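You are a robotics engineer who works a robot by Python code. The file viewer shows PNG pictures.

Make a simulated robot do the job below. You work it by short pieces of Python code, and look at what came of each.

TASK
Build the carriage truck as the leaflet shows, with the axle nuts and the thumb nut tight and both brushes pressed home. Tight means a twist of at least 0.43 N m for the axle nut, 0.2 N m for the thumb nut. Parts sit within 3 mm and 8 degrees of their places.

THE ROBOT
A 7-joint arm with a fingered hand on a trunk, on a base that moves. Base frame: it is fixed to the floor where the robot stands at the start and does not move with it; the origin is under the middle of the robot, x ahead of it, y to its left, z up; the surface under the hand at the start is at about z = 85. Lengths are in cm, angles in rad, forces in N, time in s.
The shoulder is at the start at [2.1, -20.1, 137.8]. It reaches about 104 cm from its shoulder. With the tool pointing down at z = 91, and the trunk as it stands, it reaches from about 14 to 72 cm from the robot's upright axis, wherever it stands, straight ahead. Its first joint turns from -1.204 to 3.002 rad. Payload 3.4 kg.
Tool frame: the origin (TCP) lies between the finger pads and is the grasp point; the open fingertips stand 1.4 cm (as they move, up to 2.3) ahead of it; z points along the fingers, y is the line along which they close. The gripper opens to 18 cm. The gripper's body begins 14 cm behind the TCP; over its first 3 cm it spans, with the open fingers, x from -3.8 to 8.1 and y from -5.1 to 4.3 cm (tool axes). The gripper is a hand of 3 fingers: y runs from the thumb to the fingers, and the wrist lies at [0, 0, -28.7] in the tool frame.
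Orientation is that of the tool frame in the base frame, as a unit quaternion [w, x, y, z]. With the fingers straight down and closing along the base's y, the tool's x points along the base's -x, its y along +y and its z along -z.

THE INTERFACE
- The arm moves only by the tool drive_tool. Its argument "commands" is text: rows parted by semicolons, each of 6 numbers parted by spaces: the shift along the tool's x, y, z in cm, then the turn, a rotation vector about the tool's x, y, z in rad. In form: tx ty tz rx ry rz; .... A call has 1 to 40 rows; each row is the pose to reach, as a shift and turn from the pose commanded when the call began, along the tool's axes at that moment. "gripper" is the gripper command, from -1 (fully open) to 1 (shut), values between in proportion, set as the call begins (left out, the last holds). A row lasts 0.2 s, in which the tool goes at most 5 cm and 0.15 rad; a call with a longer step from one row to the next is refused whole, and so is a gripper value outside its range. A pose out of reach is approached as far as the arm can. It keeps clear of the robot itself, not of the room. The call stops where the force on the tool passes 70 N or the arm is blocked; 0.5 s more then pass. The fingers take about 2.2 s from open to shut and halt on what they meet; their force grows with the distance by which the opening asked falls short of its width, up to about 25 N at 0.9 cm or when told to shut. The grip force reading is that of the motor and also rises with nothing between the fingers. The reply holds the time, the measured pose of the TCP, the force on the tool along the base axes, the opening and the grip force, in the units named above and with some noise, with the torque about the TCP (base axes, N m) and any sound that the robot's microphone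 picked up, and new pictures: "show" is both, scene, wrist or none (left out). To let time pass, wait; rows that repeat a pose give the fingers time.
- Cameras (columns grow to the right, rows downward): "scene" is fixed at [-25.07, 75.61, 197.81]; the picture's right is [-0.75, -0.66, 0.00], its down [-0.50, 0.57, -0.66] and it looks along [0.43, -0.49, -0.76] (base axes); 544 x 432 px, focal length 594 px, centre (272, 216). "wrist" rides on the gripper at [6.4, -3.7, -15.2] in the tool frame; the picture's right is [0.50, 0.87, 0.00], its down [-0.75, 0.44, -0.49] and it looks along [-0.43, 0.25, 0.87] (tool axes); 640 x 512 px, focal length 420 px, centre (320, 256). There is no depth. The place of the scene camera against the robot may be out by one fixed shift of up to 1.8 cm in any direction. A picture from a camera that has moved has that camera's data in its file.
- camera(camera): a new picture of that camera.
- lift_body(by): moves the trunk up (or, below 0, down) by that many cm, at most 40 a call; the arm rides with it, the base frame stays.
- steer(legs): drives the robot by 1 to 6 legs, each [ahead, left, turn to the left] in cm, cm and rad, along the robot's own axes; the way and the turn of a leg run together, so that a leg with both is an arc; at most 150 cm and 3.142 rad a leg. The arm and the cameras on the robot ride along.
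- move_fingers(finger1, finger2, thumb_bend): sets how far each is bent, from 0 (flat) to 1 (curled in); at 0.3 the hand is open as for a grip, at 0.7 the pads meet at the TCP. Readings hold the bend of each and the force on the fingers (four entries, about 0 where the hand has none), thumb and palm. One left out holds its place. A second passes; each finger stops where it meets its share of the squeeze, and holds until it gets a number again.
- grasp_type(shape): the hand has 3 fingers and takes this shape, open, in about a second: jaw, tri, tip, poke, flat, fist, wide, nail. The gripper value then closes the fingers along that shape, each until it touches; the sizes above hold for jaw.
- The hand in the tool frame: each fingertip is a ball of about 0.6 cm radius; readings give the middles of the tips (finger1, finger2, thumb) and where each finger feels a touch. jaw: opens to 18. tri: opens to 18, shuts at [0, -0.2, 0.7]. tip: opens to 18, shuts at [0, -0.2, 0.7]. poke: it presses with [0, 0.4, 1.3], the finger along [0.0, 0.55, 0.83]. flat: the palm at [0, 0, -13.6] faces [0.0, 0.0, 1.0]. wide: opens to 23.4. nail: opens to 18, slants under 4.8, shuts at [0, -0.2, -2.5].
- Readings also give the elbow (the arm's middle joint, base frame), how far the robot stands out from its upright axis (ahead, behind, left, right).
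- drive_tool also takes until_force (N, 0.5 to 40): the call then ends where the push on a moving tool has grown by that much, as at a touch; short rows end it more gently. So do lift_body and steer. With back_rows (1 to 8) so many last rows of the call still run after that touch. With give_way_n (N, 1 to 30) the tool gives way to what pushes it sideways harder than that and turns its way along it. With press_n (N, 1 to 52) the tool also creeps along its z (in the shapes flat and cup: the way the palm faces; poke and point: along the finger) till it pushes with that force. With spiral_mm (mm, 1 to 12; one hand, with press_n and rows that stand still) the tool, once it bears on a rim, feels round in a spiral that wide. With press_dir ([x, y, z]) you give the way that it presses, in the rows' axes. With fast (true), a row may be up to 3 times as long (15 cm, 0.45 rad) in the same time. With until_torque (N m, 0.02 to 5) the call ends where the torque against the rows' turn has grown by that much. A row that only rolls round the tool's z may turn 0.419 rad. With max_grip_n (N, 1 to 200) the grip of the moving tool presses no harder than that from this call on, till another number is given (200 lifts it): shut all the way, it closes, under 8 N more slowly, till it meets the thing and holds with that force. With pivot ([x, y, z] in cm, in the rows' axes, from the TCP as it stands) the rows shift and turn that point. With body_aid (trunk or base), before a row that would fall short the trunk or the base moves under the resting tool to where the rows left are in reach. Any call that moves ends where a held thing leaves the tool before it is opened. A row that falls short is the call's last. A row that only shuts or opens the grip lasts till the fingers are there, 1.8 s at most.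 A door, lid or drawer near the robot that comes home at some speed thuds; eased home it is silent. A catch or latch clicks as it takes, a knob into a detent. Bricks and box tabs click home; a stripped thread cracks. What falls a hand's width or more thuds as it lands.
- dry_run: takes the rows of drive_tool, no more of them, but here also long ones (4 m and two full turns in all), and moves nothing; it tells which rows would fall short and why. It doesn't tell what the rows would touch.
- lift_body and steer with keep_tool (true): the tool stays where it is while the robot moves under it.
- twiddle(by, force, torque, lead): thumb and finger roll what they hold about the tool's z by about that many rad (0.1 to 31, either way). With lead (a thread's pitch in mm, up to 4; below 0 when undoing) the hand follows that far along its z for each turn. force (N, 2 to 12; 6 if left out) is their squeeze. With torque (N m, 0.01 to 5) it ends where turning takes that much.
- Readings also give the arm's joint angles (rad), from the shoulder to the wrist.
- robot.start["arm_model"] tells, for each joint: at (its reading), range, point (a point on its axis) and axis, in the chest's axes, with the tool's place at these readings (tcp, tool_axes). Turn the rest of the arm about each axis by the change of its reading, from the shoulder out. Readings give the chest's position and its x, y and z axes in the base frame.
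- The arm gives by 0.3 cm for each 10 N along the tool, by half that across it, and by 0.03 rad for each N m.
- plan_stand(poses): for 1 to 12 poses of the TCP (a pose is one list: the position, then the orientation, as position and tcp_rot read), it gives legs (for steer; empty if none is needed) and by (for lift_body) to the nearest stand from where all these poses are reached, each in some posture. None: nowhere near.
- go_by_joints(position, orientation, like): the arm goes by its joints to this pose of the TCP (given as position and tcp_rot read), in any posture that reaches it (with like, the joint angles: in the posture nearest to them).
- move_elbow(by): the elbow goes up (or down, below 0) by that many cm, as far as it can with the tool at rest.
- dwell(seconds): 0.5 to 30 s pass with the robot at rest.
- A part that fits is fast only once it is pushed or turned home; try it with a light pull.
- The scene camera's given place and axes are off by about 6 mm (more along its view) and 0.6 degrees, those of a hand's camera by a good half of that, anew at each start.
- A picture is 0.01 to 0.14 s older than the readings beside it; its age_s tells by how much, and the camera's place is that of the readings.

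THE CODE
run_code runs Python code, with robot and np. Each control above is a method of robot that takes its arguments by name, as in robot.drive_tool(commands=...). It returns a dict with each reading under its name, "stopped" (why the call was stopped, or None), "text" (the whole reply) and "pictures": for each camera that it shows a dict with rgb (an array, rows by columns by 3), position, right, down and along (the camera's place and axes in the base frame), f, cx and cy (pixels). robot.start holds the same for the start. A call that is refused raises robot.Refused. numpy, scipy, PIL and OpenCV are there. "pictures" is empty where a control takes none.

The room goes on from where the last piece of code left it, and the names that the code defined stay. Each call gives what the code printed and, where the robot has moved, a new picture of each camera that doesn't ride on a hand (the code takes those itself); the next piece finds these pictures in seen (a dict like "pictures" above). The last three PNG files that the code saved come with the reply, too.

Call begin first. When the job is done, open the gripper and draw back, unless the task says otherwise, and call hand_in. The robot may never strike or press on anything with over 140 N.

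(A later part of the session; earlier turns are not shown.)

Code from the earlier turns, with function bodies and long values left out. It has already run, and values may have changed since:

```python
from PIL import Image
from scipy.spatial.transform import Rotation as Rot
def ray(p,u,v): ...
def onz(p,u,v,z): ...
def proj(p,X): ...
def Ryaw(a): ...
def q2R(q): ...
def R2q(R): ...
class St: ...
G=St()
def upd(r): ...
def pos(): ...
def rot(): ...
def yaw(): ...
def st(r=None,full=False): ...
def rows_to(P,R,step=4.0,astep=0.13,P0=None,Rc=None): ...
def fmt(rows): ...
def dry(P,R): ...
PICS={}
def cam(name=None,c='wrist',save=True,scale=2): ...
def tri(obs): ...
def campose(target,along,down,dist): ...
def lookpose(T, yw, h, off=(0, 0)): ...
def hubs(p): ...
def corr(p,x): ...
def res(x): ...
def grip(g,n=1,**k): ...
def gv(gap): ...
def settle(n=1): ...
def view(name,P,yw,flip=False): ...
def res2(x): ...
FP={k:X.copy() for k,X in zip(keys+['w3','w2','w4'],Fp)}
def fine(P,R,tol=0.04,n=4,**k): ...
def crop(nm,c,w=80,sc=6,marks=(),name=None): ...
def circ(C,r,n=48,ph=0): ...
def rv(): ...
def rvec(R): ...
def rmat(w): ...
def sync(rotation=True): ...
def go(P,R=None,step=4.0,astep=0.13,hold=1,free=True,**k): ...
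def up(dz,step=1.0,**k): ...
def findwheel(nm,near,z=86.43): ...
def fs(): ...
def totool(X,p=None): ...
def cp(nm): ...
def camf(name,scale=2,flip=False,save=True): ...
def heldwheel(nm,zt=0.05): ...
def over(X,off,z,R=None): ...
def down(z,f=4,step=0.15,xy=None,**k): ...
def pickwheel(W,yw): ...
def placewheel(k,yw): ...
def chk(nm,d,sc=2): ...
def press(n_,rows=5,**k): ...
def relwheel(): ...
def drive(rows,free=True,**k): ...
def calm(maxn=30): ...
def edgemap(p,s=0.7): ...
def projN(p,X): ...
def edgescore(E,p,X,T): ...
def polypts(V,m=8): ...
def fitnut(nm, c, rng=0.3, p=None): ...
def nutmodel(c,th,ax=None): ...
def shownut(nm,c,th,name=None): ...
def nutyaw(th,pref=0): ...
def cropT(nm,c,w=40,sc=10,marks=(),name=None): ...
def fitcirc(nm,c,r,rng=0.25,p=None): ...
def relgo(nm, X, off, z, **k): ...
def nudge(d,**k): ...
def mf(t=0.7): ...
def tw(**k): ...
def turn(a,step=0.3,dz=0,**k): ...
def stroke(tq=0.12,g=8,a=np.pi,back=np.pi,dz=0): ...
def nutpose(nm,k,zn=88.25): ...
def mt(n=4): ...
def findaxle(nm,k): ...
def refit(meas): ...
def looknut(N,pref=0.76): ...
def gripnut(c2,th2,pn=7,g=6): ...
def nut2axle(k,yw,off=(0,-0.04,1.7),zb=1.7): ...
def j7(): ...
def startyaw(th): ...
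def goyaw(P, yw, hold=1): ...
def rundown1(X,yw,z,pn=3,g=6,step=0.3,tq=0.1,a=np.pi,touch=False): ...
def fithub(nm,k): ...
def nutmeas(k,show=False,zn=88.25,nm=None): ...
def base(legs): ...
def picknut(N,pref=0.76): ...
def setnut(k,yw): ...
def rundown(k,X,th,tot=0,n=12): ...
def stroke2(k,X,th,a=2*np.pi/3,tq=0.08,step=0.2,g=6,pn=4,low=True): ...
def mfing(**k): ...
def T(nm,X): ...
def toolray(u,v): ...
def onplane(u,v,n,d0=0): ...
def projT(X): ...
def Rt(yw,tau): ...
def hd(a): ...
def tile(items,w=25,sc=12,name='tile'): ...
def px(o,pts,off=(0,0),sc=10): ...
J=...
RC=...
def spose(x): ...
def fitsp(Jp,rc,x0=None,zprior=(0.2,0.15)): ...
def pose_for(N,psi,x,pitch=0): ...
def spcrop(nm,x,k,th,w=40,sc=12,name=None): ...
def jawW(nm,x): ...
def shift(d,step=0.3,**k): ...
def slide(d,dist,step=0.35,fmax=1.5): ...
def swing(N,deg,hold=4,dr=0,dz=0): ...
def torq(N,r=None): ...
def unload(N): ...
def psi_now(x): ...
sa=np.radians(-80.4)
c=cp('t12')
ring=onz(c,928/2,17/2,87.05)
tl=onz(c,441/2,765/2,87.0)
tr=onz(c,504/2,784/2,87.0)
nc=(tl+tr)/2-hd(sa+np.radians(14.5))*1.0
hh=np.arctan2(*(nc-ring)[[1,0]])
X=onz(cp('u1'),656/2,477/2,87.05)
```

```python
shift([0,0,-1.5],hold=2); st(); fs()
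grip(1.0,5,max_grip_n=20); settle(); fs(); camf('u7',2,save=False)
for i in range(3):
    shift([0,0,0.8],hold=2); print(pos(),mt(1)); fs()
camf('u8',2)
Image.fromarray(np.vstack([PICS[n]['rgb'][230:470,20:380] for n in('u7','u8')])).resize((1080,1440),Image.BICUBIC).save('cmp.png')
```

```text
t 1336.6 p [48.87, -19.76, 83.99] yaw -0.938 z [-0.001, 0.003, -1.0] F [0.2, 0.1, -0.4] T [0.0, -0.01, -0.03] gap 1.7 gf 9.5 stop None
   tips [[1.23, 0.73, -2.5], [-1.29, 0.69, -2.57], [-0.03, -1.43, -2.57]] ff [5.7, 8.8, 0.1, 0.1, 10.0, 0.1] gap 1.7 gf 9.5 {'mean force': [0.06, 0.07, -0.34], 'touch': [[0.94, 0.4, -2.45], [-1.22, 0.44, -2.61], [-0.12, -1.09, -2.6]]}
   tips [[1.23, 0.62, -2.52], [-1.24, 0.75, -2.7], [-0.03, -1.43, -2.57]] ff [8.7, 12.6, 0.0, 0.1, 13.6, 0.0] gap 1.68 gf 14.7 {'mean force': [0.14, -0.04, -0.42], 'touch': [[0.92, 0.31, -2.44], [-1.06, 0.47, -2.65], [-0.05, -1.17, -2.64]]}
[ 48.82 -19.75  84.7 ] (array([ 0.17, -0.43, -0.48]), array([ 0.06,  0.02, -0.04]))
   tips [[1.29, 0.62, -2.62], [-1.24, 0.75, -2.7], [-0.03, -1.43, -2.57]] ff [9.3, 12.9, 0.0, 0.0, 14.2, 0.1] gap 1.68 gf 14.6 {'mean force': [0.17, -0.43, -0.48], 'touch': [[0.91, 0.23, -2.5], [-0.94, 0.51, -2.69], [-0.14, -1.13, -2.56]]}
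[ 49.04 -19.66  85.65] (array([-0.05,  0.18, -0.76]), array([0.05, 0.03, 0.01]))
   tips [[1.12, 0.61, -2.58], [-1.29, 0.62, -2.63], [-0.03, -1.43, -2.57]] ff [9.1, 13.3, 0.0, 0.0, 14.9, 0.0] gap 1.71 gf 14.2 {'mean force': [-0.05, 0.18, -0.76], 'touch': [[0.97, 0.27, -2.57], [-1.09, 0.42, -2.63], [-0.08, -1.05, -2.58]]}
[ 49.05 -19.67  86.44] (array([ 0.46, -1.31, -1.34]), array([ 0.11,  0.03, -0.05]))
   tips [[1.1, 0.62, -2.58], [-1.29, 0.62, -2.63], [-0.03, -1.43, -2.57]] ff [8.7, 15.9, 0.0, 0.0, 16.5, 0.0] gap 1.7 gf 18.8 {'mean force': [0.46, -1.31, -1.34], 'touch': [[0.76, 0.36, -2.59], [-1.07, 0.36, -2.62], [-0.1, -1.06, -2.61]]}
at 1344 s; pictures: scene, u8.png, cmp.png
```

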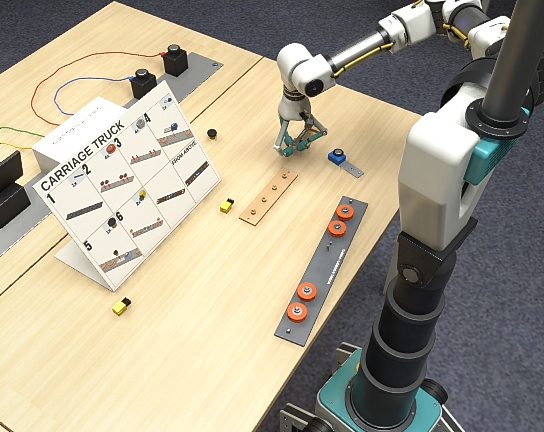

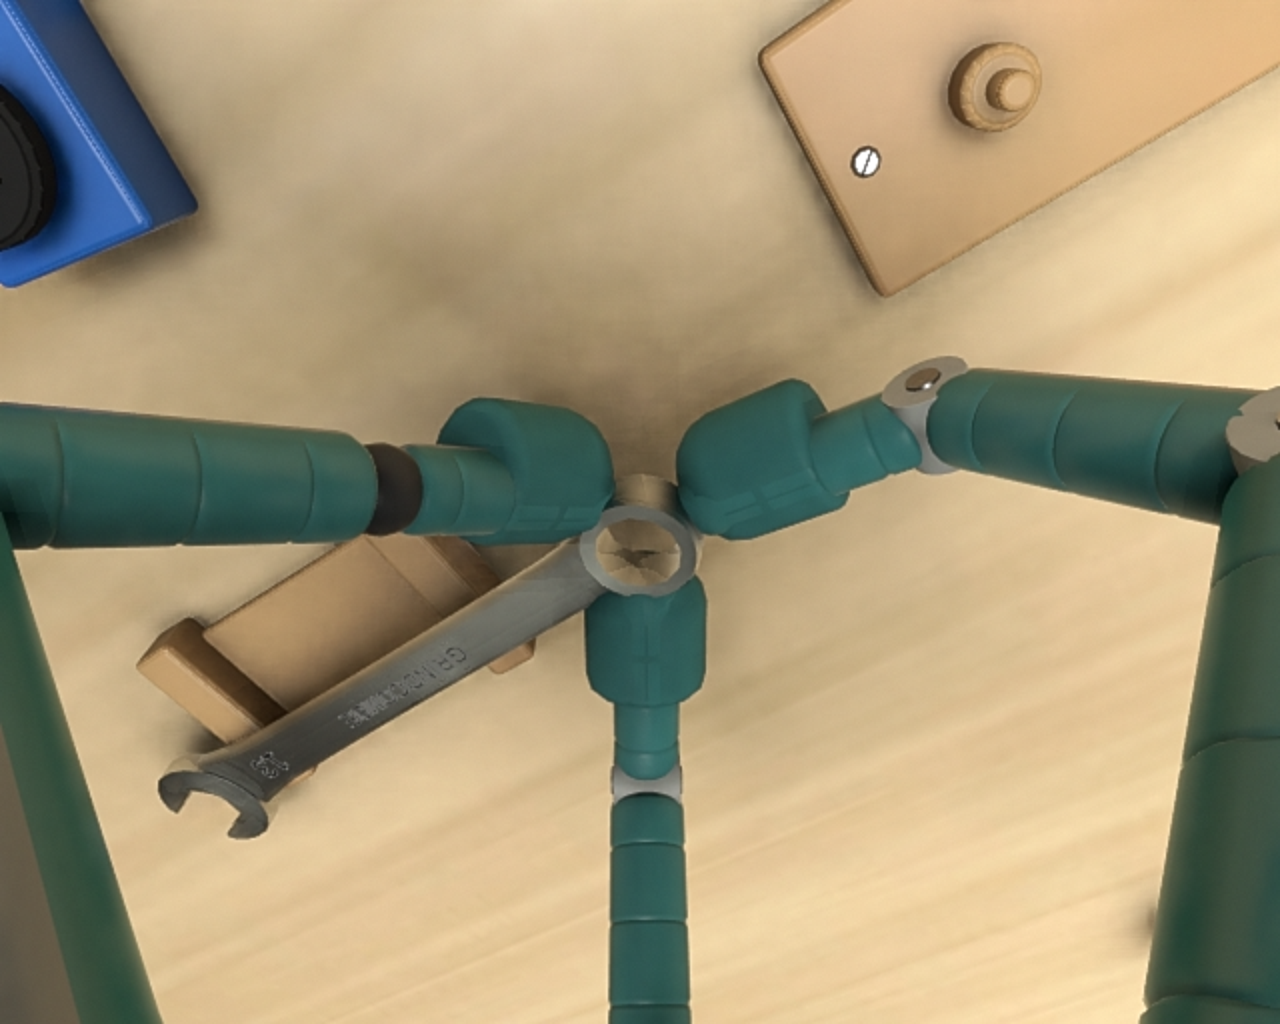

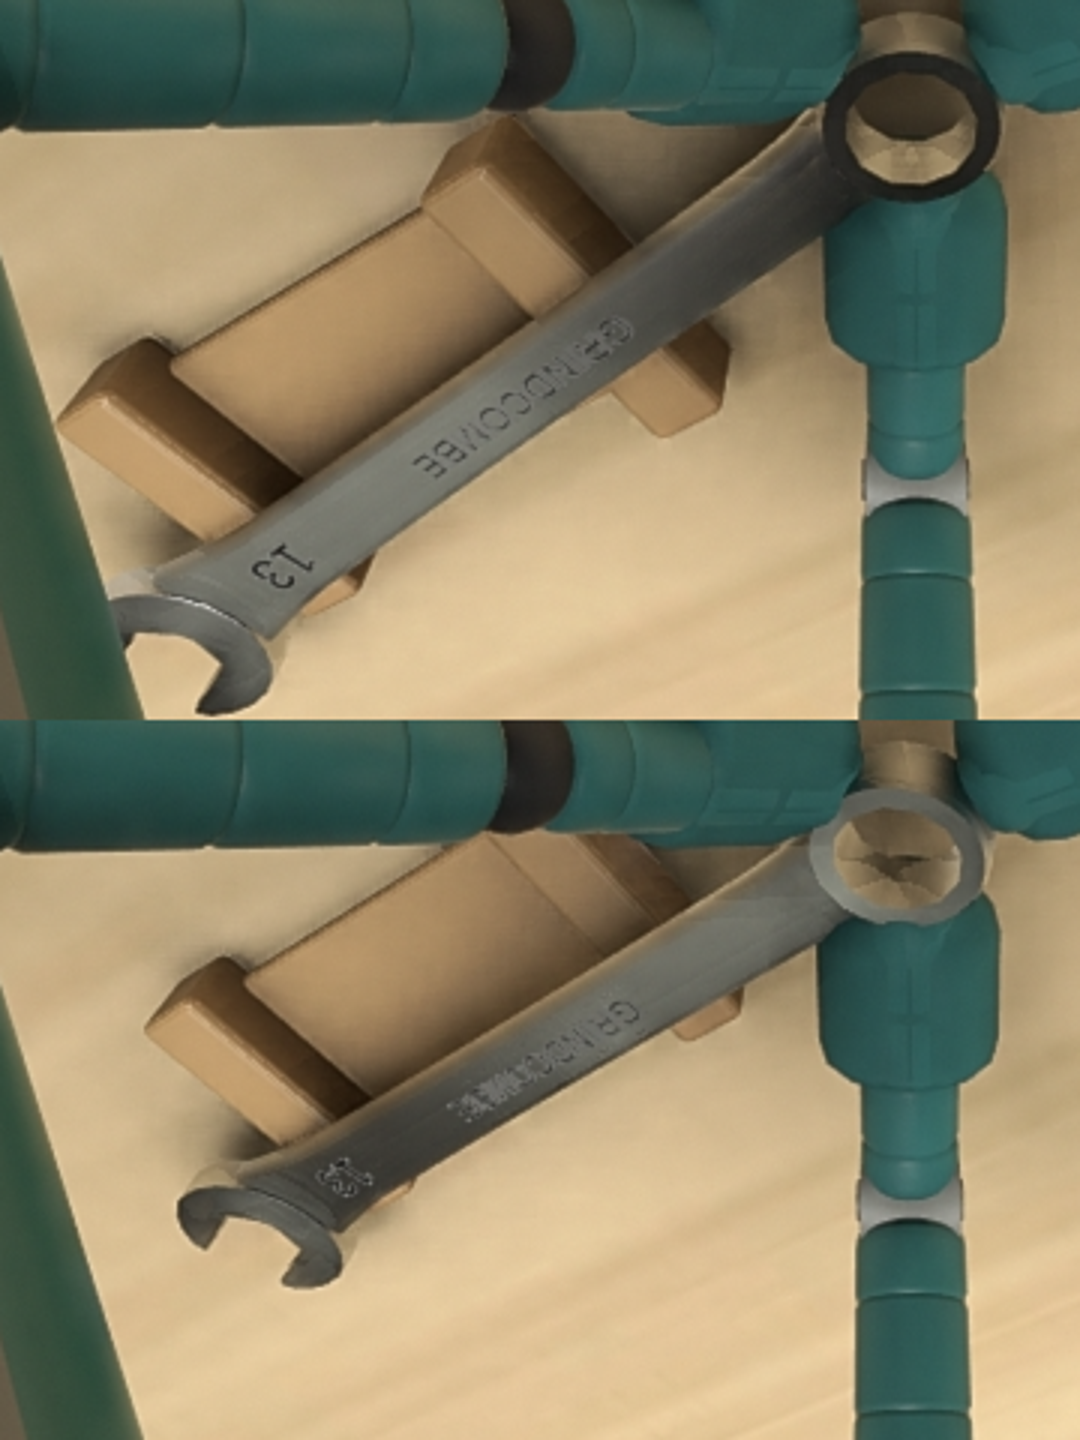

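```python
J['u8']=np.array([[177,814],[192,789],[216,795],[240,812],[228,836]])/2; RC['u8']=np.array([638,551])/2
xs=fitsp(J['u8'],RC['u8'],[0,0,-3.1,3.55,0.2,0],zprior=(-3.1,0.12))
h=psi_now(xs); shift(hd(h)*0.4,hold=2); print(mt(2)); fs()
def pitch_about(X,h,a,**k):
    # raise the end lying along heading h by angle a, about the point X
    Rw=Rot.from_rotvec(-a*hd(h+np.pi/2)).as_matrix(); P=X+Rw@(G.cP-X); return go(P,Rw@G.cR,step=0.4,astep=0.04,free=False,**k)
pitch_about(G.cP+G.cR@[0,0,-2.6],h,0.2,hold=2); print(mt(2)); fs(); st()
camf('u9',2)
```

```text
ring [-0.25 -0.11 -3.12] head,droop,roll [198.9  10.7   0.8] sd [0.2 0.3 0.8] nutc [-14.14  -4.87  -0.25] res [-0.3 -0.8 -0.9  0.2  1.3  0.3  0.6  0.5 -0.7 -0.2 -0.1 -0.1 -0.1]
(array([ 0.18, -0.18, -0.66]), array([ 0.05,  0.01, -0.01]))
   tips [[1.03, 0.63, -2.56], [-1.35, 0.66, -2.62], [-0.03, -1.43, -2.57]] ff [7.4, 14.9, 0.0, 0.0, 15.7, 0.0] gap 1.68 gf 14.2 {'mean force': [0.61, -0.19, -0.82], 'touch': [[0.9, 0.3, -2.52], [-1.12, 0.55, -2.67], [-0.1, -1.16, -2.58]]}
(array([-0.06,  0.18, -0.87]), array([ 0.04,  0.01, -0.03]))
   tips [[0.97, 0.64, -2.62], [-1.3, 0.69, -2.58], [-0.03, -1.43, -2.57]] ff [11.3, 20.0, 0.1, 0.0, 20.4, 0.1] gap 1.69 gf 20.0 {'mean force': [-0.14, 0.19, -0.89], 'touch': [[0.68, 0.28, -2.59], [-1.04, 0.53, -2.6], [-0.12, -1.13, -2.58]]}
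t 1348.5 p [49.26, -20.62, 86.59] yaw -0.928 z [0.059, -0.192, -0.98] F [0.6, -0.3, -0.3] T [0.02, 0.02, -0.04] gap 1.69 gf 20.0 stop None
at 1349 s; pictures: scene, u9.png
```

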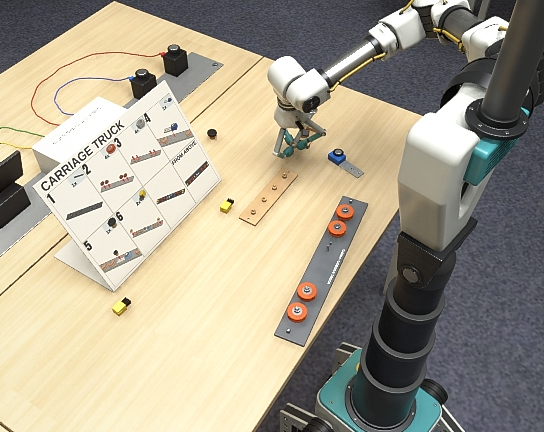

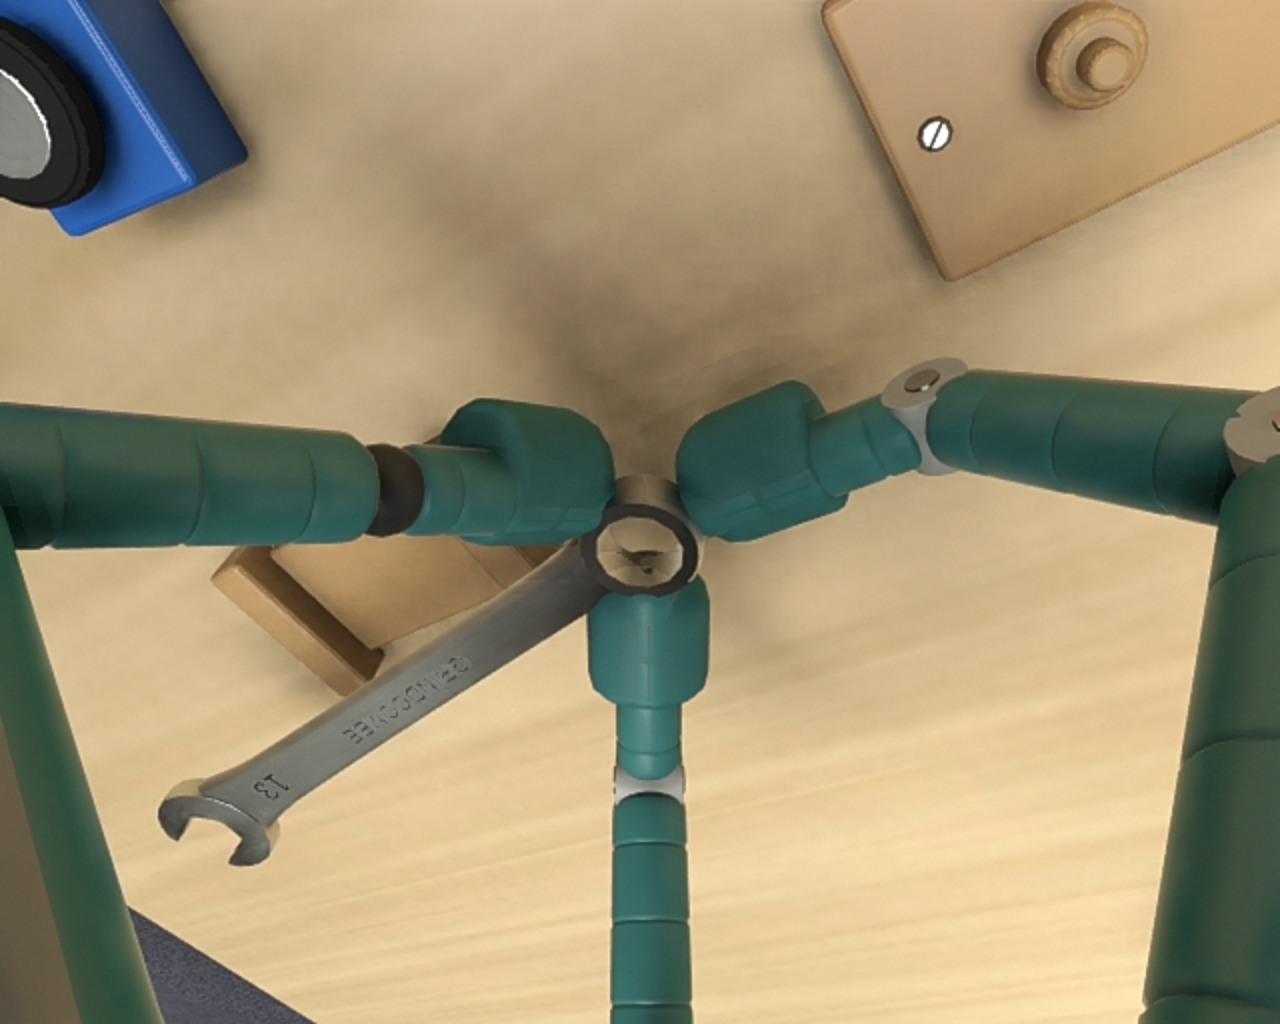

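```python
upd(robot.dwell(seconds=10)); fs(); camf('u10',2,save=False)
upd(robot.dwell(seconds=10)); fs(); camf('u11',2,save=False)
tile([('u9',(110,410)),('u10',(110,410)),('u11',(110,410)),('u11',(320,272))],w=35,sc=8)
```

```text
tips [[1.11, 0.56, -2.63], [-1.27, 0.61, -2.63], [-0.03, -1.43, -2.57]] ff [9.9, 20.1, 0.1, 0.1, 21.4, 0.1] gap 1.69 gf 20.1 {'mean force': [0.11, 0.11, -0.74], 'touch': [[0.8, 0.39, -2.64], [-1.09, 0.4, -2.58], [-0.04, -1.18, -2.58]]}
   tips [[1.11, 0.56, -2.63], [-1.27, 0.61, -2.63], [-0.03, -1.43, -2.57]] ff [9.8, 19.7, 0.0, 0.0, 21.4, 0.0] gap 1.69 gf 19.8 {'mean force': [-0.04, -0.07, -0.6], 'touch': [[0.79, 0.35, -2.6], [-1.09, 0.35, -2.57], [-0.18, -1.08, -2.59]]}
u9 75 375 8
u10 75 375 8
u11 75 375 8
u11 285 237 8
at 1369 s; pictures: scene, tile.png
```

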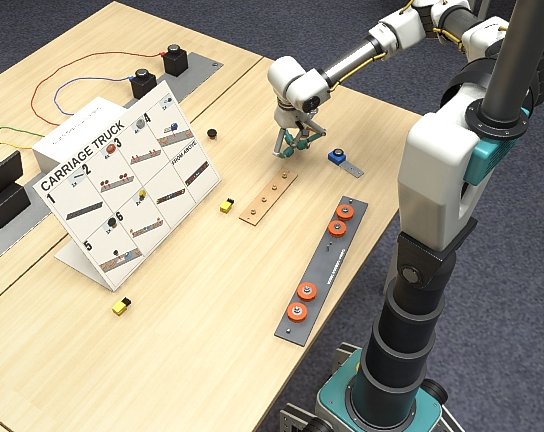

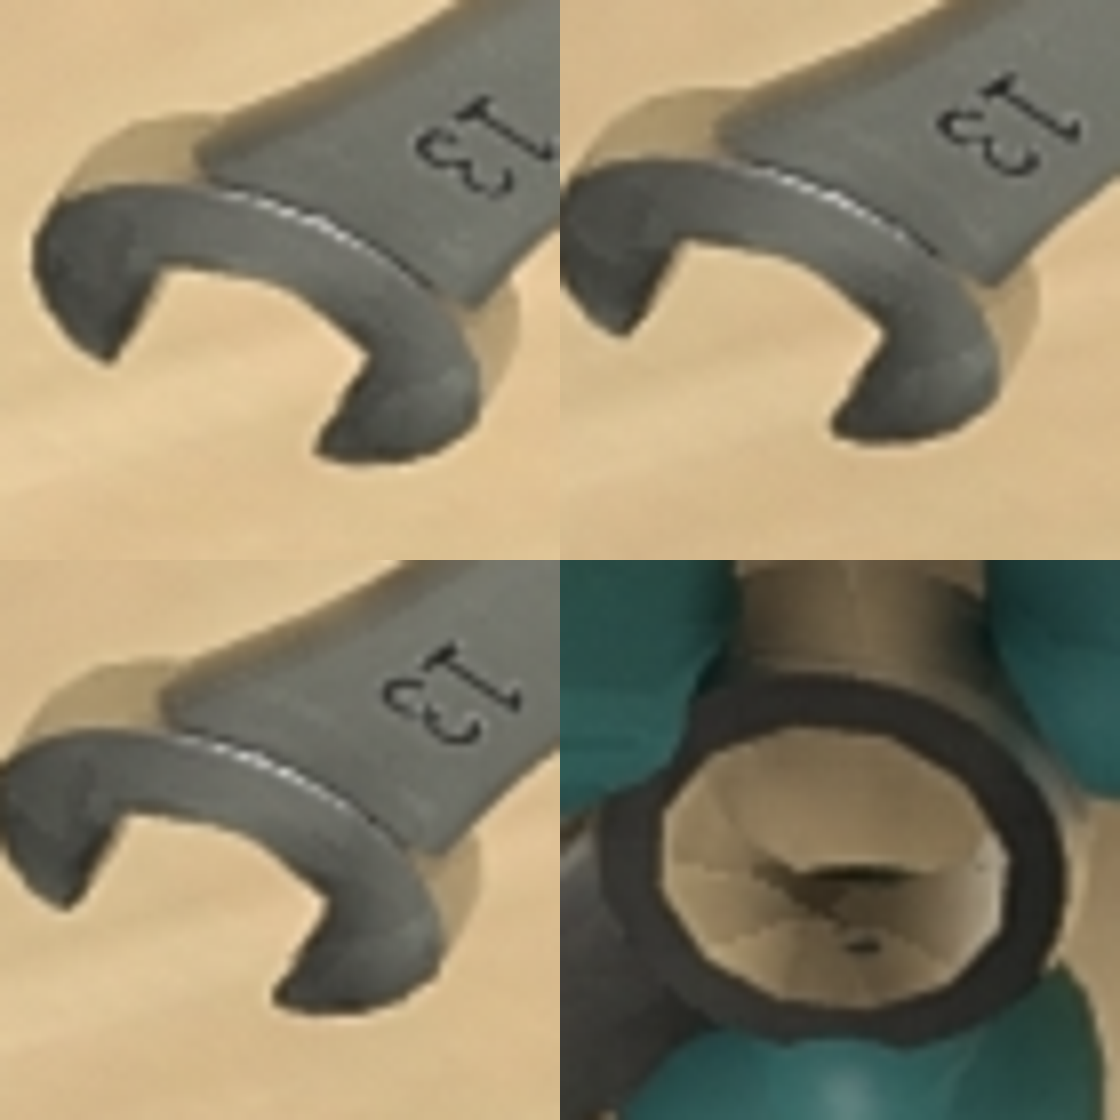

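```python
J['u11']=px((75,375),[(70,911),(124,812),(232,830),(327,904),(273,999)],(0,560),8); RC['u11']=px((285,237),[(834,865)],(560,560),8)[0]
xs=fitsp(J['u11'],RC['u11'],xs,zprior=(-3.1,0.12))
up(3.0,step=0.5)
k='a3'; psi=np.radians(251.5); jd=hd(psi+np.radians(14.5))
P,R=pose_for(np.r_[FP[k][:2],89.3]-jd*3.6,psi,xs); print(P,G.cP)
go(P+[0,0,2.5],R,step=1.2,astep=0.05); fs()
go(P,R,step=0.5,hold=2); settle(); st(); fs(); print(G.r['joint angles'])
camf('v1',2); spcrop('v1',xs,k,np.radians(56))
```

```text
ring [-0.21 -0.12 -3.16] head,droop,roll [198.4   8.4   1.1] sd [0.1 0.3 0.8] nutc [-14.24  -4.79  -0.88] res [-0.8 -0.2 -0.3 -0.2  0.9  0.3  0.6 -0.1 -0.3  0.2 -0.1  0.  -0.2]
[28.31 11.43 86.23] [ 49.33 -20.65  89.51]
   tips [[1.11, 0.56, -2.63], [-1.27, 0.61, -2.63], [-0.03, -1.43, -2.57]] ff [9.7, 19.8, 0.1, 0.0, 21.8, 0.0] gap 1.69 gf 20.6 {'touch': [[0.87, 0.24, -2.57], [-1.14, 0.39, -2.57], [-0.16, -1.09, -2.58]]}
t 1379.8 p [28.1, 11.41, 86.26] yaw -1.565 z [-0.066, -0.131, -0.989] F [-0.2, 0.1, -0.8] T [0.05, -0.01, -0.04] gap 1.69 gf 19.8 stop None
   tips [[1.11, 0.56, -2.63], [-1.27, 0.61, -2.63], [-0.03, -1.43, -2.57]] ff [9.7, 19.8, 0.0, 0.0, 22.0, 0.0] gap 1.69 gf 19.8 {'mean force': [-0.62, -0.12, -0.57], 'touch': [[0.87, 0.28, -2.53], [-1.13, 0.46, -2.66], [-0.13, -1.09, -2.56]]}
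[1.056, 0.157, -1.759, 2.0, 1.1, -1.662, 1.894]
crop v1 origin 61 379 scale 12
at 1380 s; pictures: scene, v1.png, v1_c.png
```

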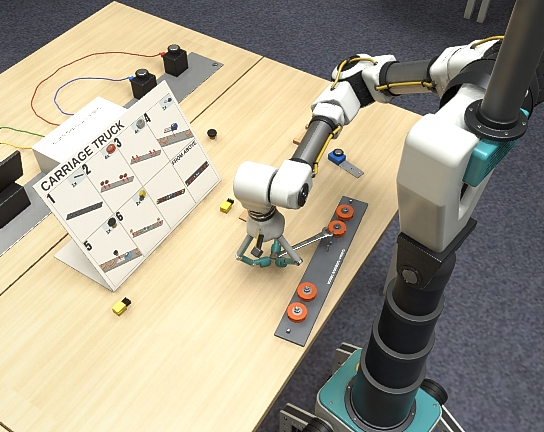

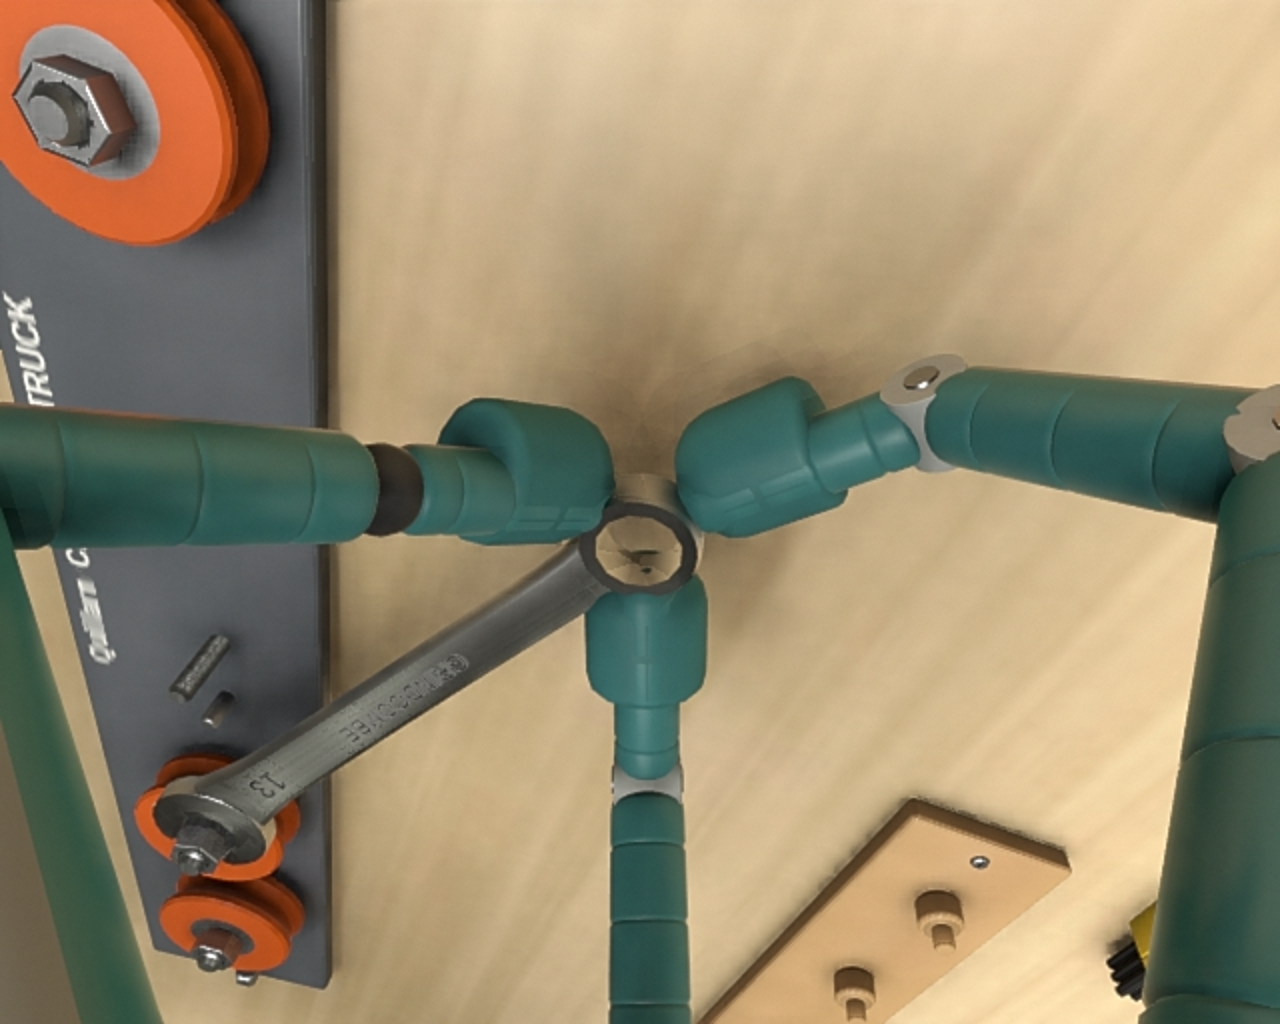

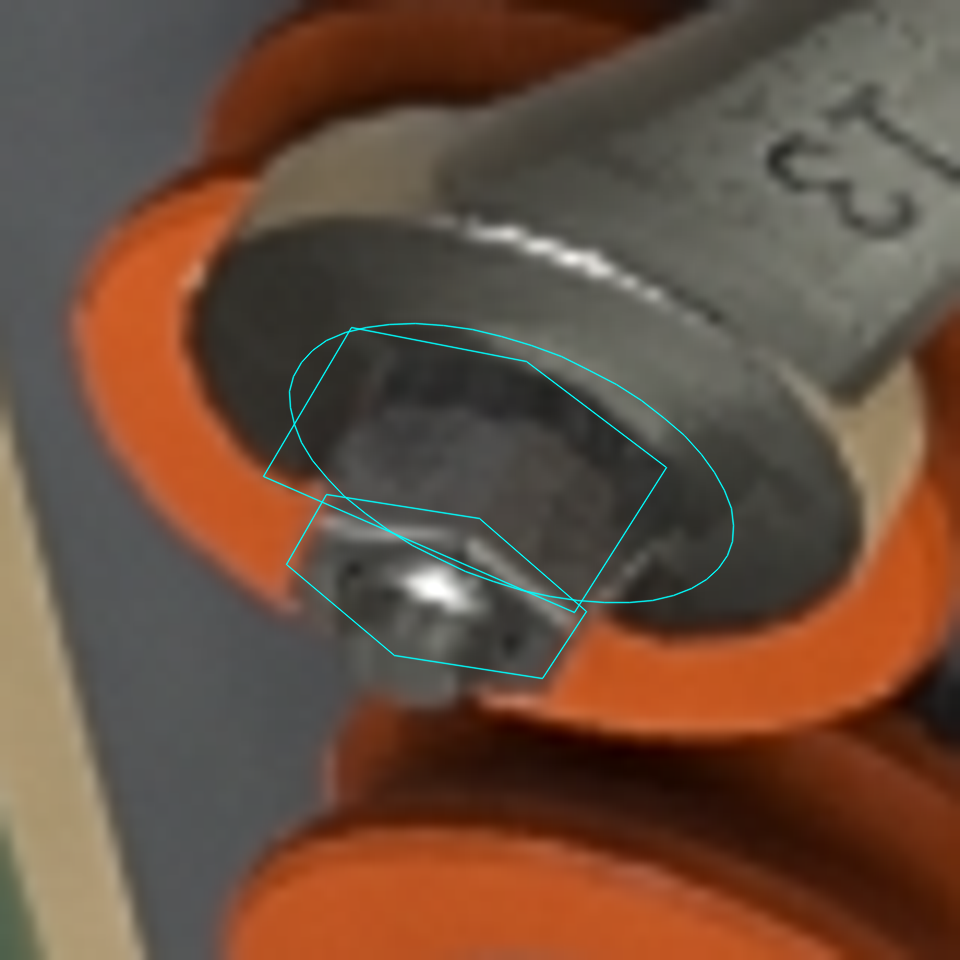

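```python
xs=fitsp(px((61,379),[(300,490),(390,345),(555,385),(695,495),(618,622)],sc=12),RC['u11'],xs,zprior=(-3.1,0.12))
N=onz(cp('v1'),61+432/12,379+606/12,88.23); print(N,FP[k]); FP[k]=np.r_[N[:2],88.5]
print(nutmeas('a2',False,nm='v1'))
def jaw_to(nm,x,tgt,psi,step=0.3,**kw):
    # relative move from the pose of picture nm, so the jaw centre comes to tgt, level, with heading psi
    p=PICS[nm]; P,R=pose_for(tgt,psi,x); dR=p['eR'].T@R; dP=p['eR'].T@(P-p['eP'])
    w=rvec(dR); n=int(max(1,np.ceil(np.linalg.norm(dP)/step),np.ceil(np.linalg.norm(w)/0.03)))
    G.cP=p['eP'].copy(); G.cR=p['eR'].copy()
    rows=[np.r_[dP,w]*(i+1)/n for i in range(n)]; return drive(rows+[rows[-1]]*2,free=False,**kw)
jaw_to('v1',xs,np.r_[N[:2],88.3]-jd*2.2,psi); settle(); st(); fs()
camf('v2',2,save=False); print(jawW('v2',xs),np.r_[N[:2],88.3]-jd*2.2); spcrop('v2',xs,k,np.radians(56))
```

```text
ring [-0.19 -0.13 -3.2 ] head,droop,roll [197.7   8.5   1.3] sd [0.1 0.3 0.8] nutc [-14.27  -4.63  -0.89] res [ 0.1  0.5 -0.4  0.1  0.4 -0.5  0.4 -0.9 -0.5  0.7 -0.1  0.1 -0.3]
[23.41 -6.32 88.23] [23.39 -6.15 88.5 ]
  hub [17.33 12.8  87.57] nut [17.36 12.82 88.25] th 40.7 score 6.1
(array([17.34, 12.81, 88.5 ]), np.float64(0.7111363939964183), 0)
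t 1382.2 p [28.25, 9.93, 85.09] yaw -1.584 z [-0.066, -0.132, -0.989] F [-0.7, 0.3, -1.0] T [0.06, -0.03, 0.01] gap 1.69 gf 20.4 stop None
   tips [[1.11, 0.56, -2.63], [-1.27, 0.61, -2.63], [-0.03, -1.43, -2.57]] ff [9.6, 20.0, 0.0, 0.0, 22.0, 0.0] gap 1.69 gf 20.4 {'mean force': [-0.1, 0.24, -0.51], 'touch': [[0.89, 0.29, -2.55], [-1.08, 0.39, -2.57], [-0.11, -1.08, -2.57]]}
[23.48 -4.09 88.18] [23.56 -4.13 88.3 ]
crop v2 origin 61 385 scale 12
at 1382 s; pictures: scene, v2_c.png
```

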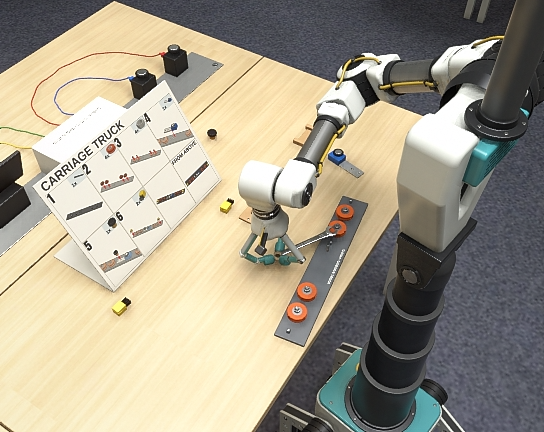

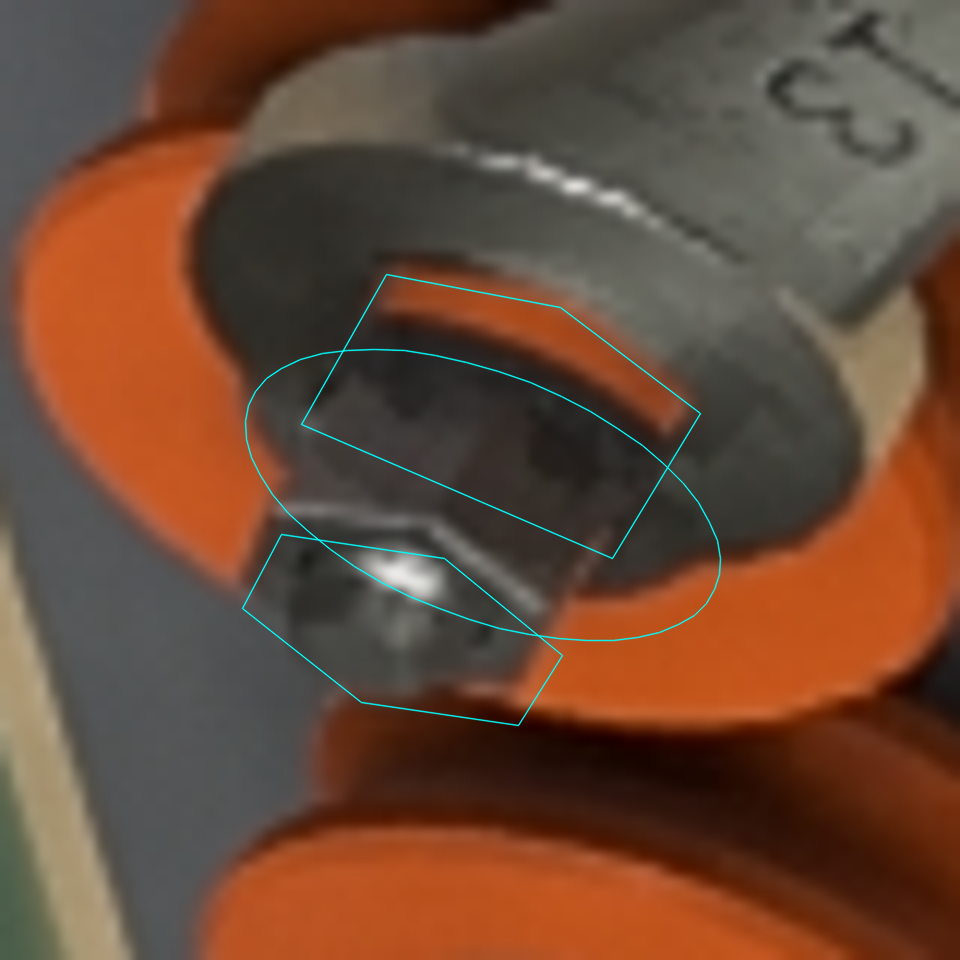

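```python
s=slide(jd,1.4,step=0.47,fmax=1.0)
if s>1.39: slide(jd,0.9,step=0.15,fmax=0.9)
camf('v3',2,save=False); print(jawW('v3',xs)); fs(); spcrop('v3',xs,k,np.radians(56))
```

```text
0.47 [28.33  9.5  85.14] [ 0.05  0.09 -0.65] [0.03, -0.05, 0.05]
0.93 [28.36  8.92 85.18] [ 0.23  0.02 -0.57] [0.06, -0.01, 0.01]
1.4 [28.32  8.49 85.3 ] [ 0.76  2.81 -0.92] [0.0, 0.0, 0.02]
0.15 [28.34  8.44 85.28] [ 1.08  5.25 -0.42] [-0.08, 0.02, -0.05]
[23.57 -5.43 88.31]
   tips [[1.11, 0.56, -2.63], [-1.14, 0.54, -2.63], [-0.03, -1.43, -2.57]] ff [11.4, 19.1, 0.0, 0.0, 22.5, 0.0] gap 1.7 gf 19.6 {'mean force': [1.08, 5.25, -0.42], 'touch': [[0.9, 0.22, -2.6], [-1.04, 0.4, -2.51], [-0.06, -1.11, -2.6]]}
crop v3 origin 63 377 scale 12
at 1387 s; pictures: scene, v3_c.png
```

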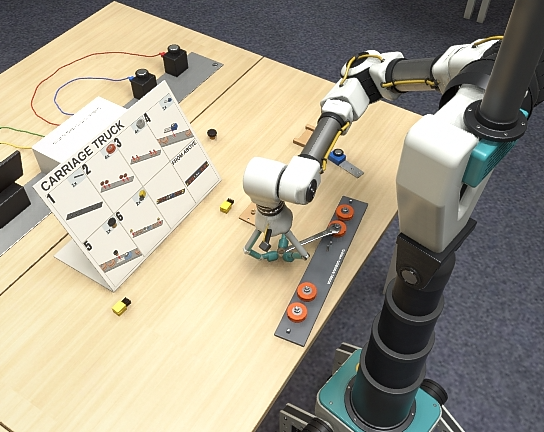

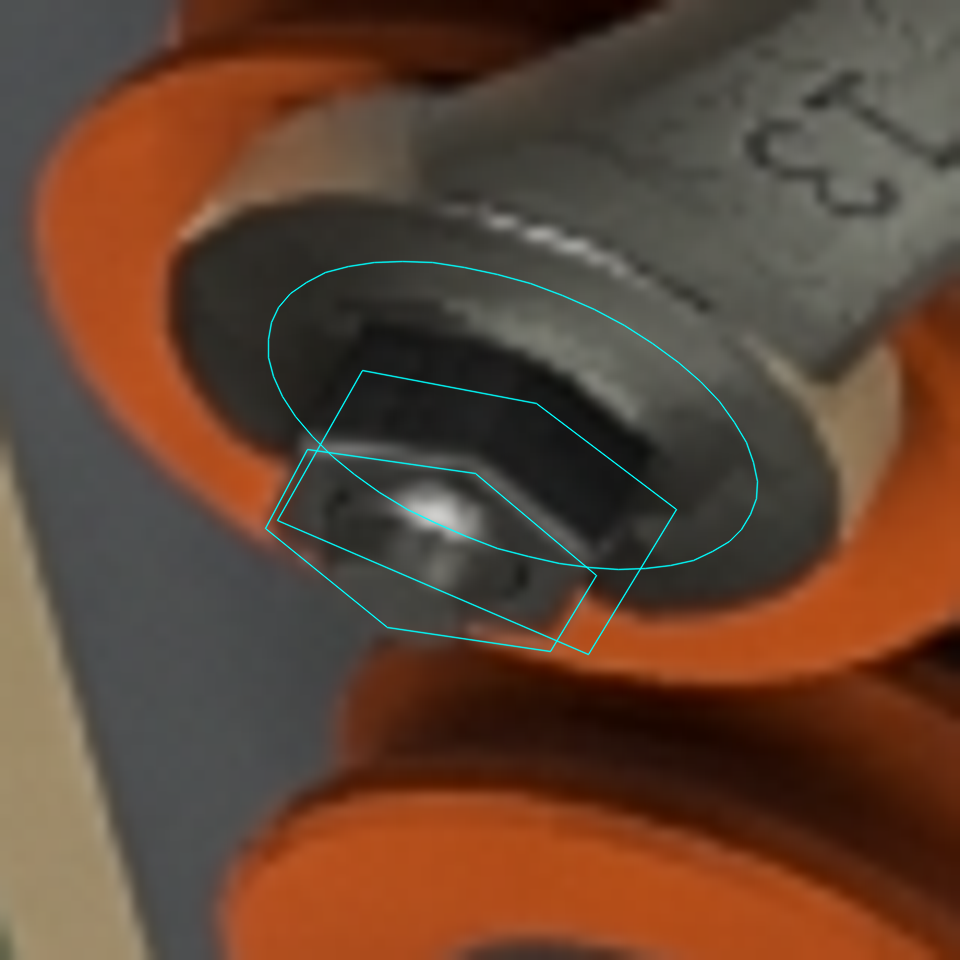

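```python
N3=np.r_[N[:2],88.23]
r=shift(-jd*0.45,hold=3); print(r['mean force'])
swing(N3,-5,hold=3); torq(N3)
jd=hd(psi_now(xs)+np.radians(14.5))
camf('v4',2,save=False); spcrop('v4',xs,k,np.radians(61))
slide(jd,1.2,step=0.2,fmax=0.9)
camf('v5',2,save=False); print(jawW('v5',xs)); fs(); spcrop('v5',xs,k,np.radians(61))
```

```text
[-0.37, -0.82, -0.65]
phi 77.3 L 15.56  torque -0.023 (Tz -0.01)  radial -0.3 Fz -0.9 ff [9.8, 20.5, 0.0, 0.1, 21.7, 0.1]
crop v4 origin 63 379 scale 12
0.2 [26.93  8.85 85.37] [ 0.21  0.62 -0.42] [0.05, -0.01, -0.03]
0.4 [27.08  8.66 85.3 ] [ 0.13  0.65 -0.38] [0.08, 0.0, -0.01]
0.6 [27.01  8.45 85.35] [ 0.35  0.44 -0.81] [0.05, -0.02, -0.04]
0.8 [27.11  8.32 85.25] [ 0.51  0.71 -0.87] [0.02, -0.03, -0.04]
1.0 [27.09  8.29 85.28] [ 0.96  4.41 -0.55] [-0.06, 0.01, 0.01]
[23.49 -6.04 88.33]
   tips [[1.11, 0.56, -2.63], [-1.24, 0.62, -2.65], [-0.03, -1.43, -2.57]] ff [11.2, 19.6, 0.0, 0.0, 22.2, 0.1] gap 1.67 gf 20.7 {'mean force': [0.96, 4.41, -0.55], 'touch': [[0.88, 0.26, -2.52], [-1.13, 0.42, -2.64], [-0.09, -1.12, -2.56]]}
crop v5 origin 65 374 scale 12
at 1394 s; pictures: scene, v4_c.png, v5_c.png
```

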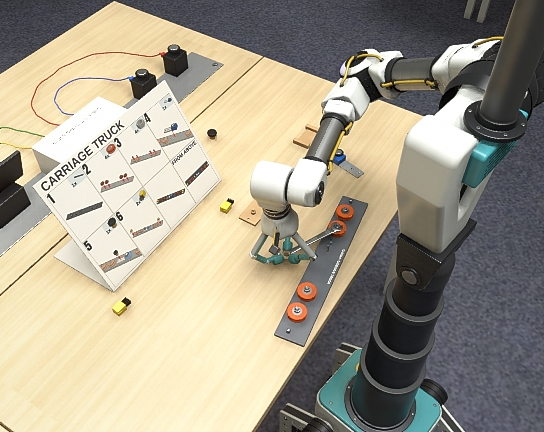

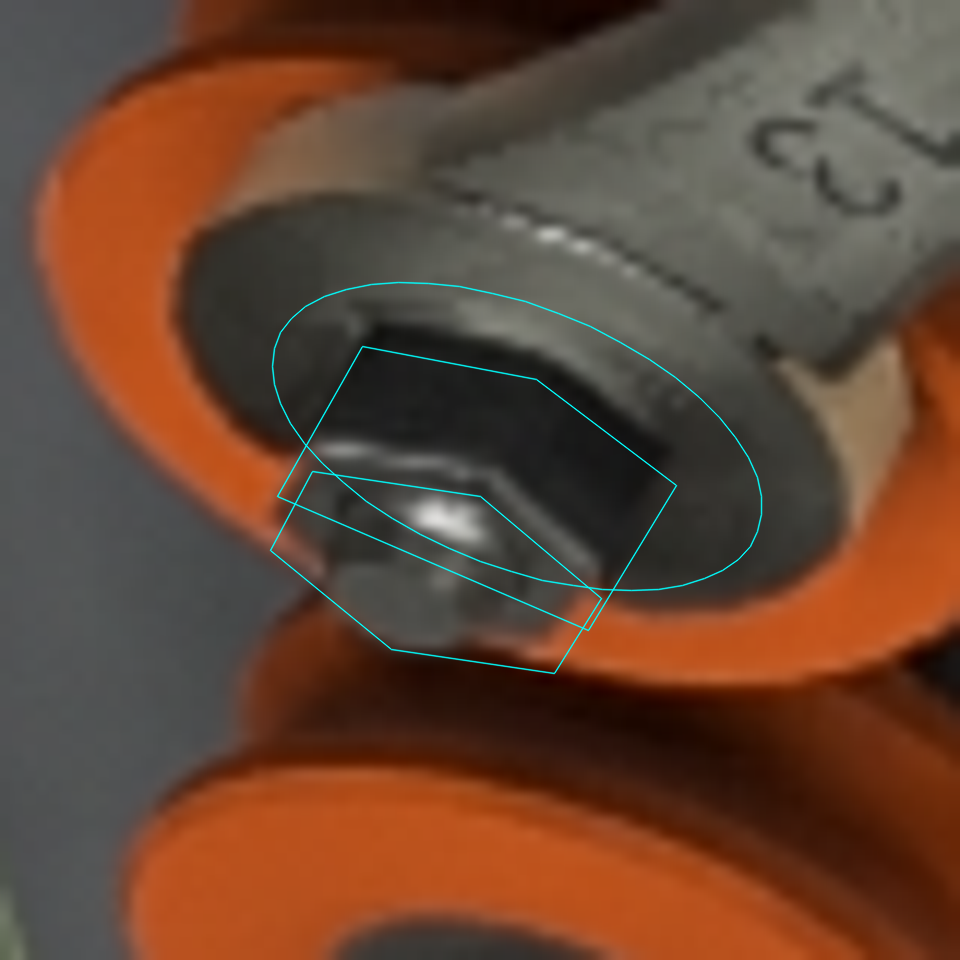

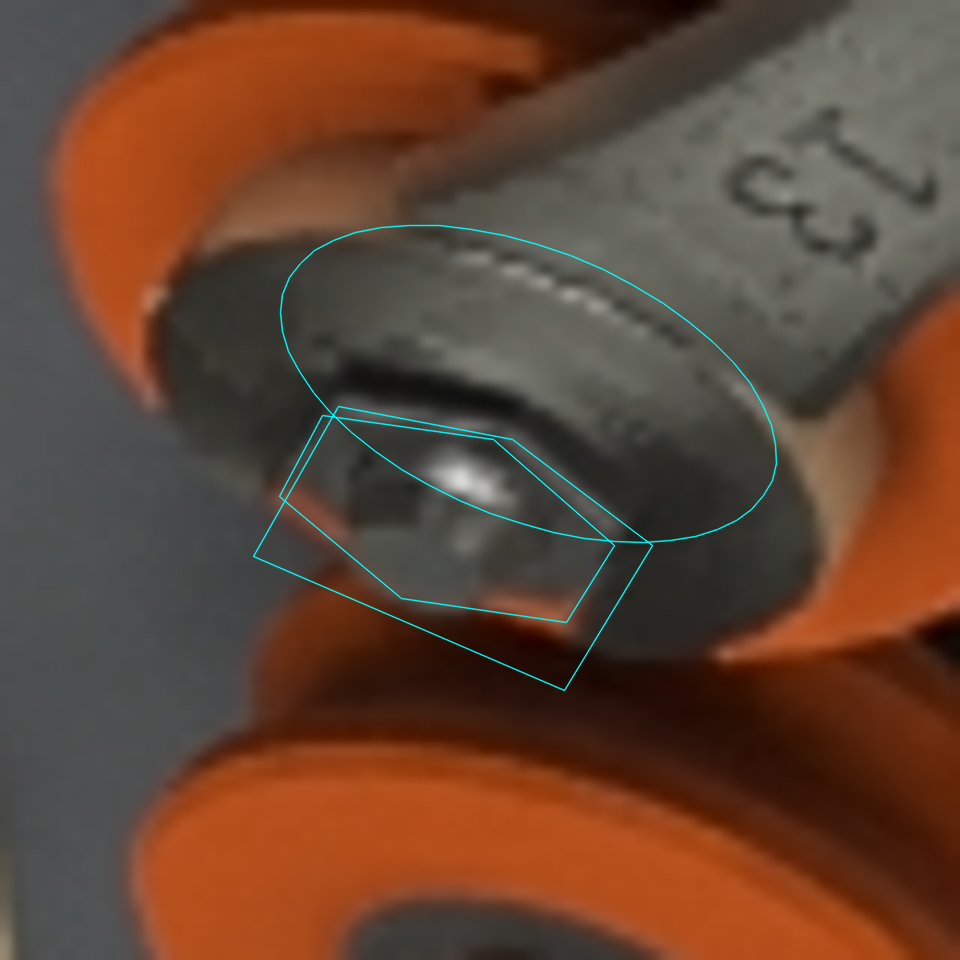

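```python
def tighten(N,fr=1.0,target=0.6,maxn=16,first=None):
    for i in range(maxn):
        t0=0 if i==0 else t
        swing(N,2 if t0<target-0.08 else 1.3,dr=0.035*np.clip(fr-1.2,-1.5,3.5)); t,fr=torq(N)
        if G.r['stopped']: print(G.r['stopped']); break
        if t>target: break
    F,Tq=mt(2); v=(pos()-N)/100; t=np.cross(v,F)[2]+Tq[2]; print('mean torque %.3f'%t,F); fs(); return t
tighten(N3,fr=4.4)
camf('v6',2); spcrop('v6',xs,k,np.radians(61))
```

```text
phi 74.0 L 15.00  torque 0.032 (Tz -0.02)  radial 4.2 Fz -0.7 ff [11.7, 19.5, 0.1, 0.1, 22.7, 0.1]
phi 71.9 L 15.20  torque 0.043 (Tz -0.03)  radial 1.0 Fz -0.6 ff [10.2, 20.2, 0.1, 0.0, 22.5, 0.1]
phi 69.6 L 15.00  torque 0.099 (Tz -0.02)  radial 0.8 Fz -0.5 ff [10.7, 19.8, 0.1, 0.0, 23.2, 0.0]
phi 68.0 L 15.03  torque 0.195 (Tz -0.01)  radial 0.6 Fz -0.7 ff [10.3, 19.5, 0.0, 0.0, 23.4, 0.0]
phi 66.3 L 15.03  torque 0.271 (Tz 0.02)  radial -0.0 Fz -0.7 ff [9.7, 19.5, 0.0, 0.1, 23.5, 0.1]
phi 64.2 L 15.10  torque 0.338 (Tz -0.02)  radial 1.5 Fz -0.5 ff [9.6, 18.8, 0.1, 0.0, 23.7, 0.0]
phi 62.5 L 15.10  torque 0.424 (Tz -0.01)  radial 1.1 Fz -0.6 ff [9.7, 19.0, 0.0, 0.0, 23.9, 0.0]
phi 60.7 L 15.04  torque 0.445 (Tz -0.03)  radial 0.2 Fz -0.3 ff [9.2, 18.9, 0.1, 0.1, 23.8, 0.0]
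phi 58.7 L 14.98  torque 0.509 (Tz 0.00)  radial 1.0 Fz -0.5 ff [9.6, 19.0, 0.0, 0.0, 23.9, 0.0]
phi 57.3 L 15.04  torque 0.572 (Tz -0.04)  radial 0.4 Fz -0.8 ff [9.1, 18.7, 0.0, 0.0, 24.0, 0.1]
phi 55.8 L 15.12  torque 0.574 (Tz -0.04)  radial 0.9 Fz -0.7 ff [9.3, 18.7, 0.1, 0.0, 24.4, 0.0]
phi 54.2 L 15.03  torque 0.682 (Tz 0.01)  radial 1.0 Fz -0.7 ff [9.3, 18.7, 0.0, 0.0, 24.7, 0.0]
mean torque 0.683 [-2.98  3.62 -0.87]
   tips [[1.1, 0.58, -2.63], [-1.21, 0.58, -2.6], [-0.03, -1.53, -2.59]] ff [8.9, 19.4, 0.0, 0.0, 24.8, 0.0] gap 1.68 gf 20.2 {'mean force': [-2.69, 3.82, -0.94], 'touch': [[0.92, 0.15, -2.51], [-0.97, 0.37, -2.64], [-0.12, -1.2, -2.6]]}
crop v6 origin 66 375 scale 12
at 1411 s; pictures: scene, v6.png, v6_c.png
```

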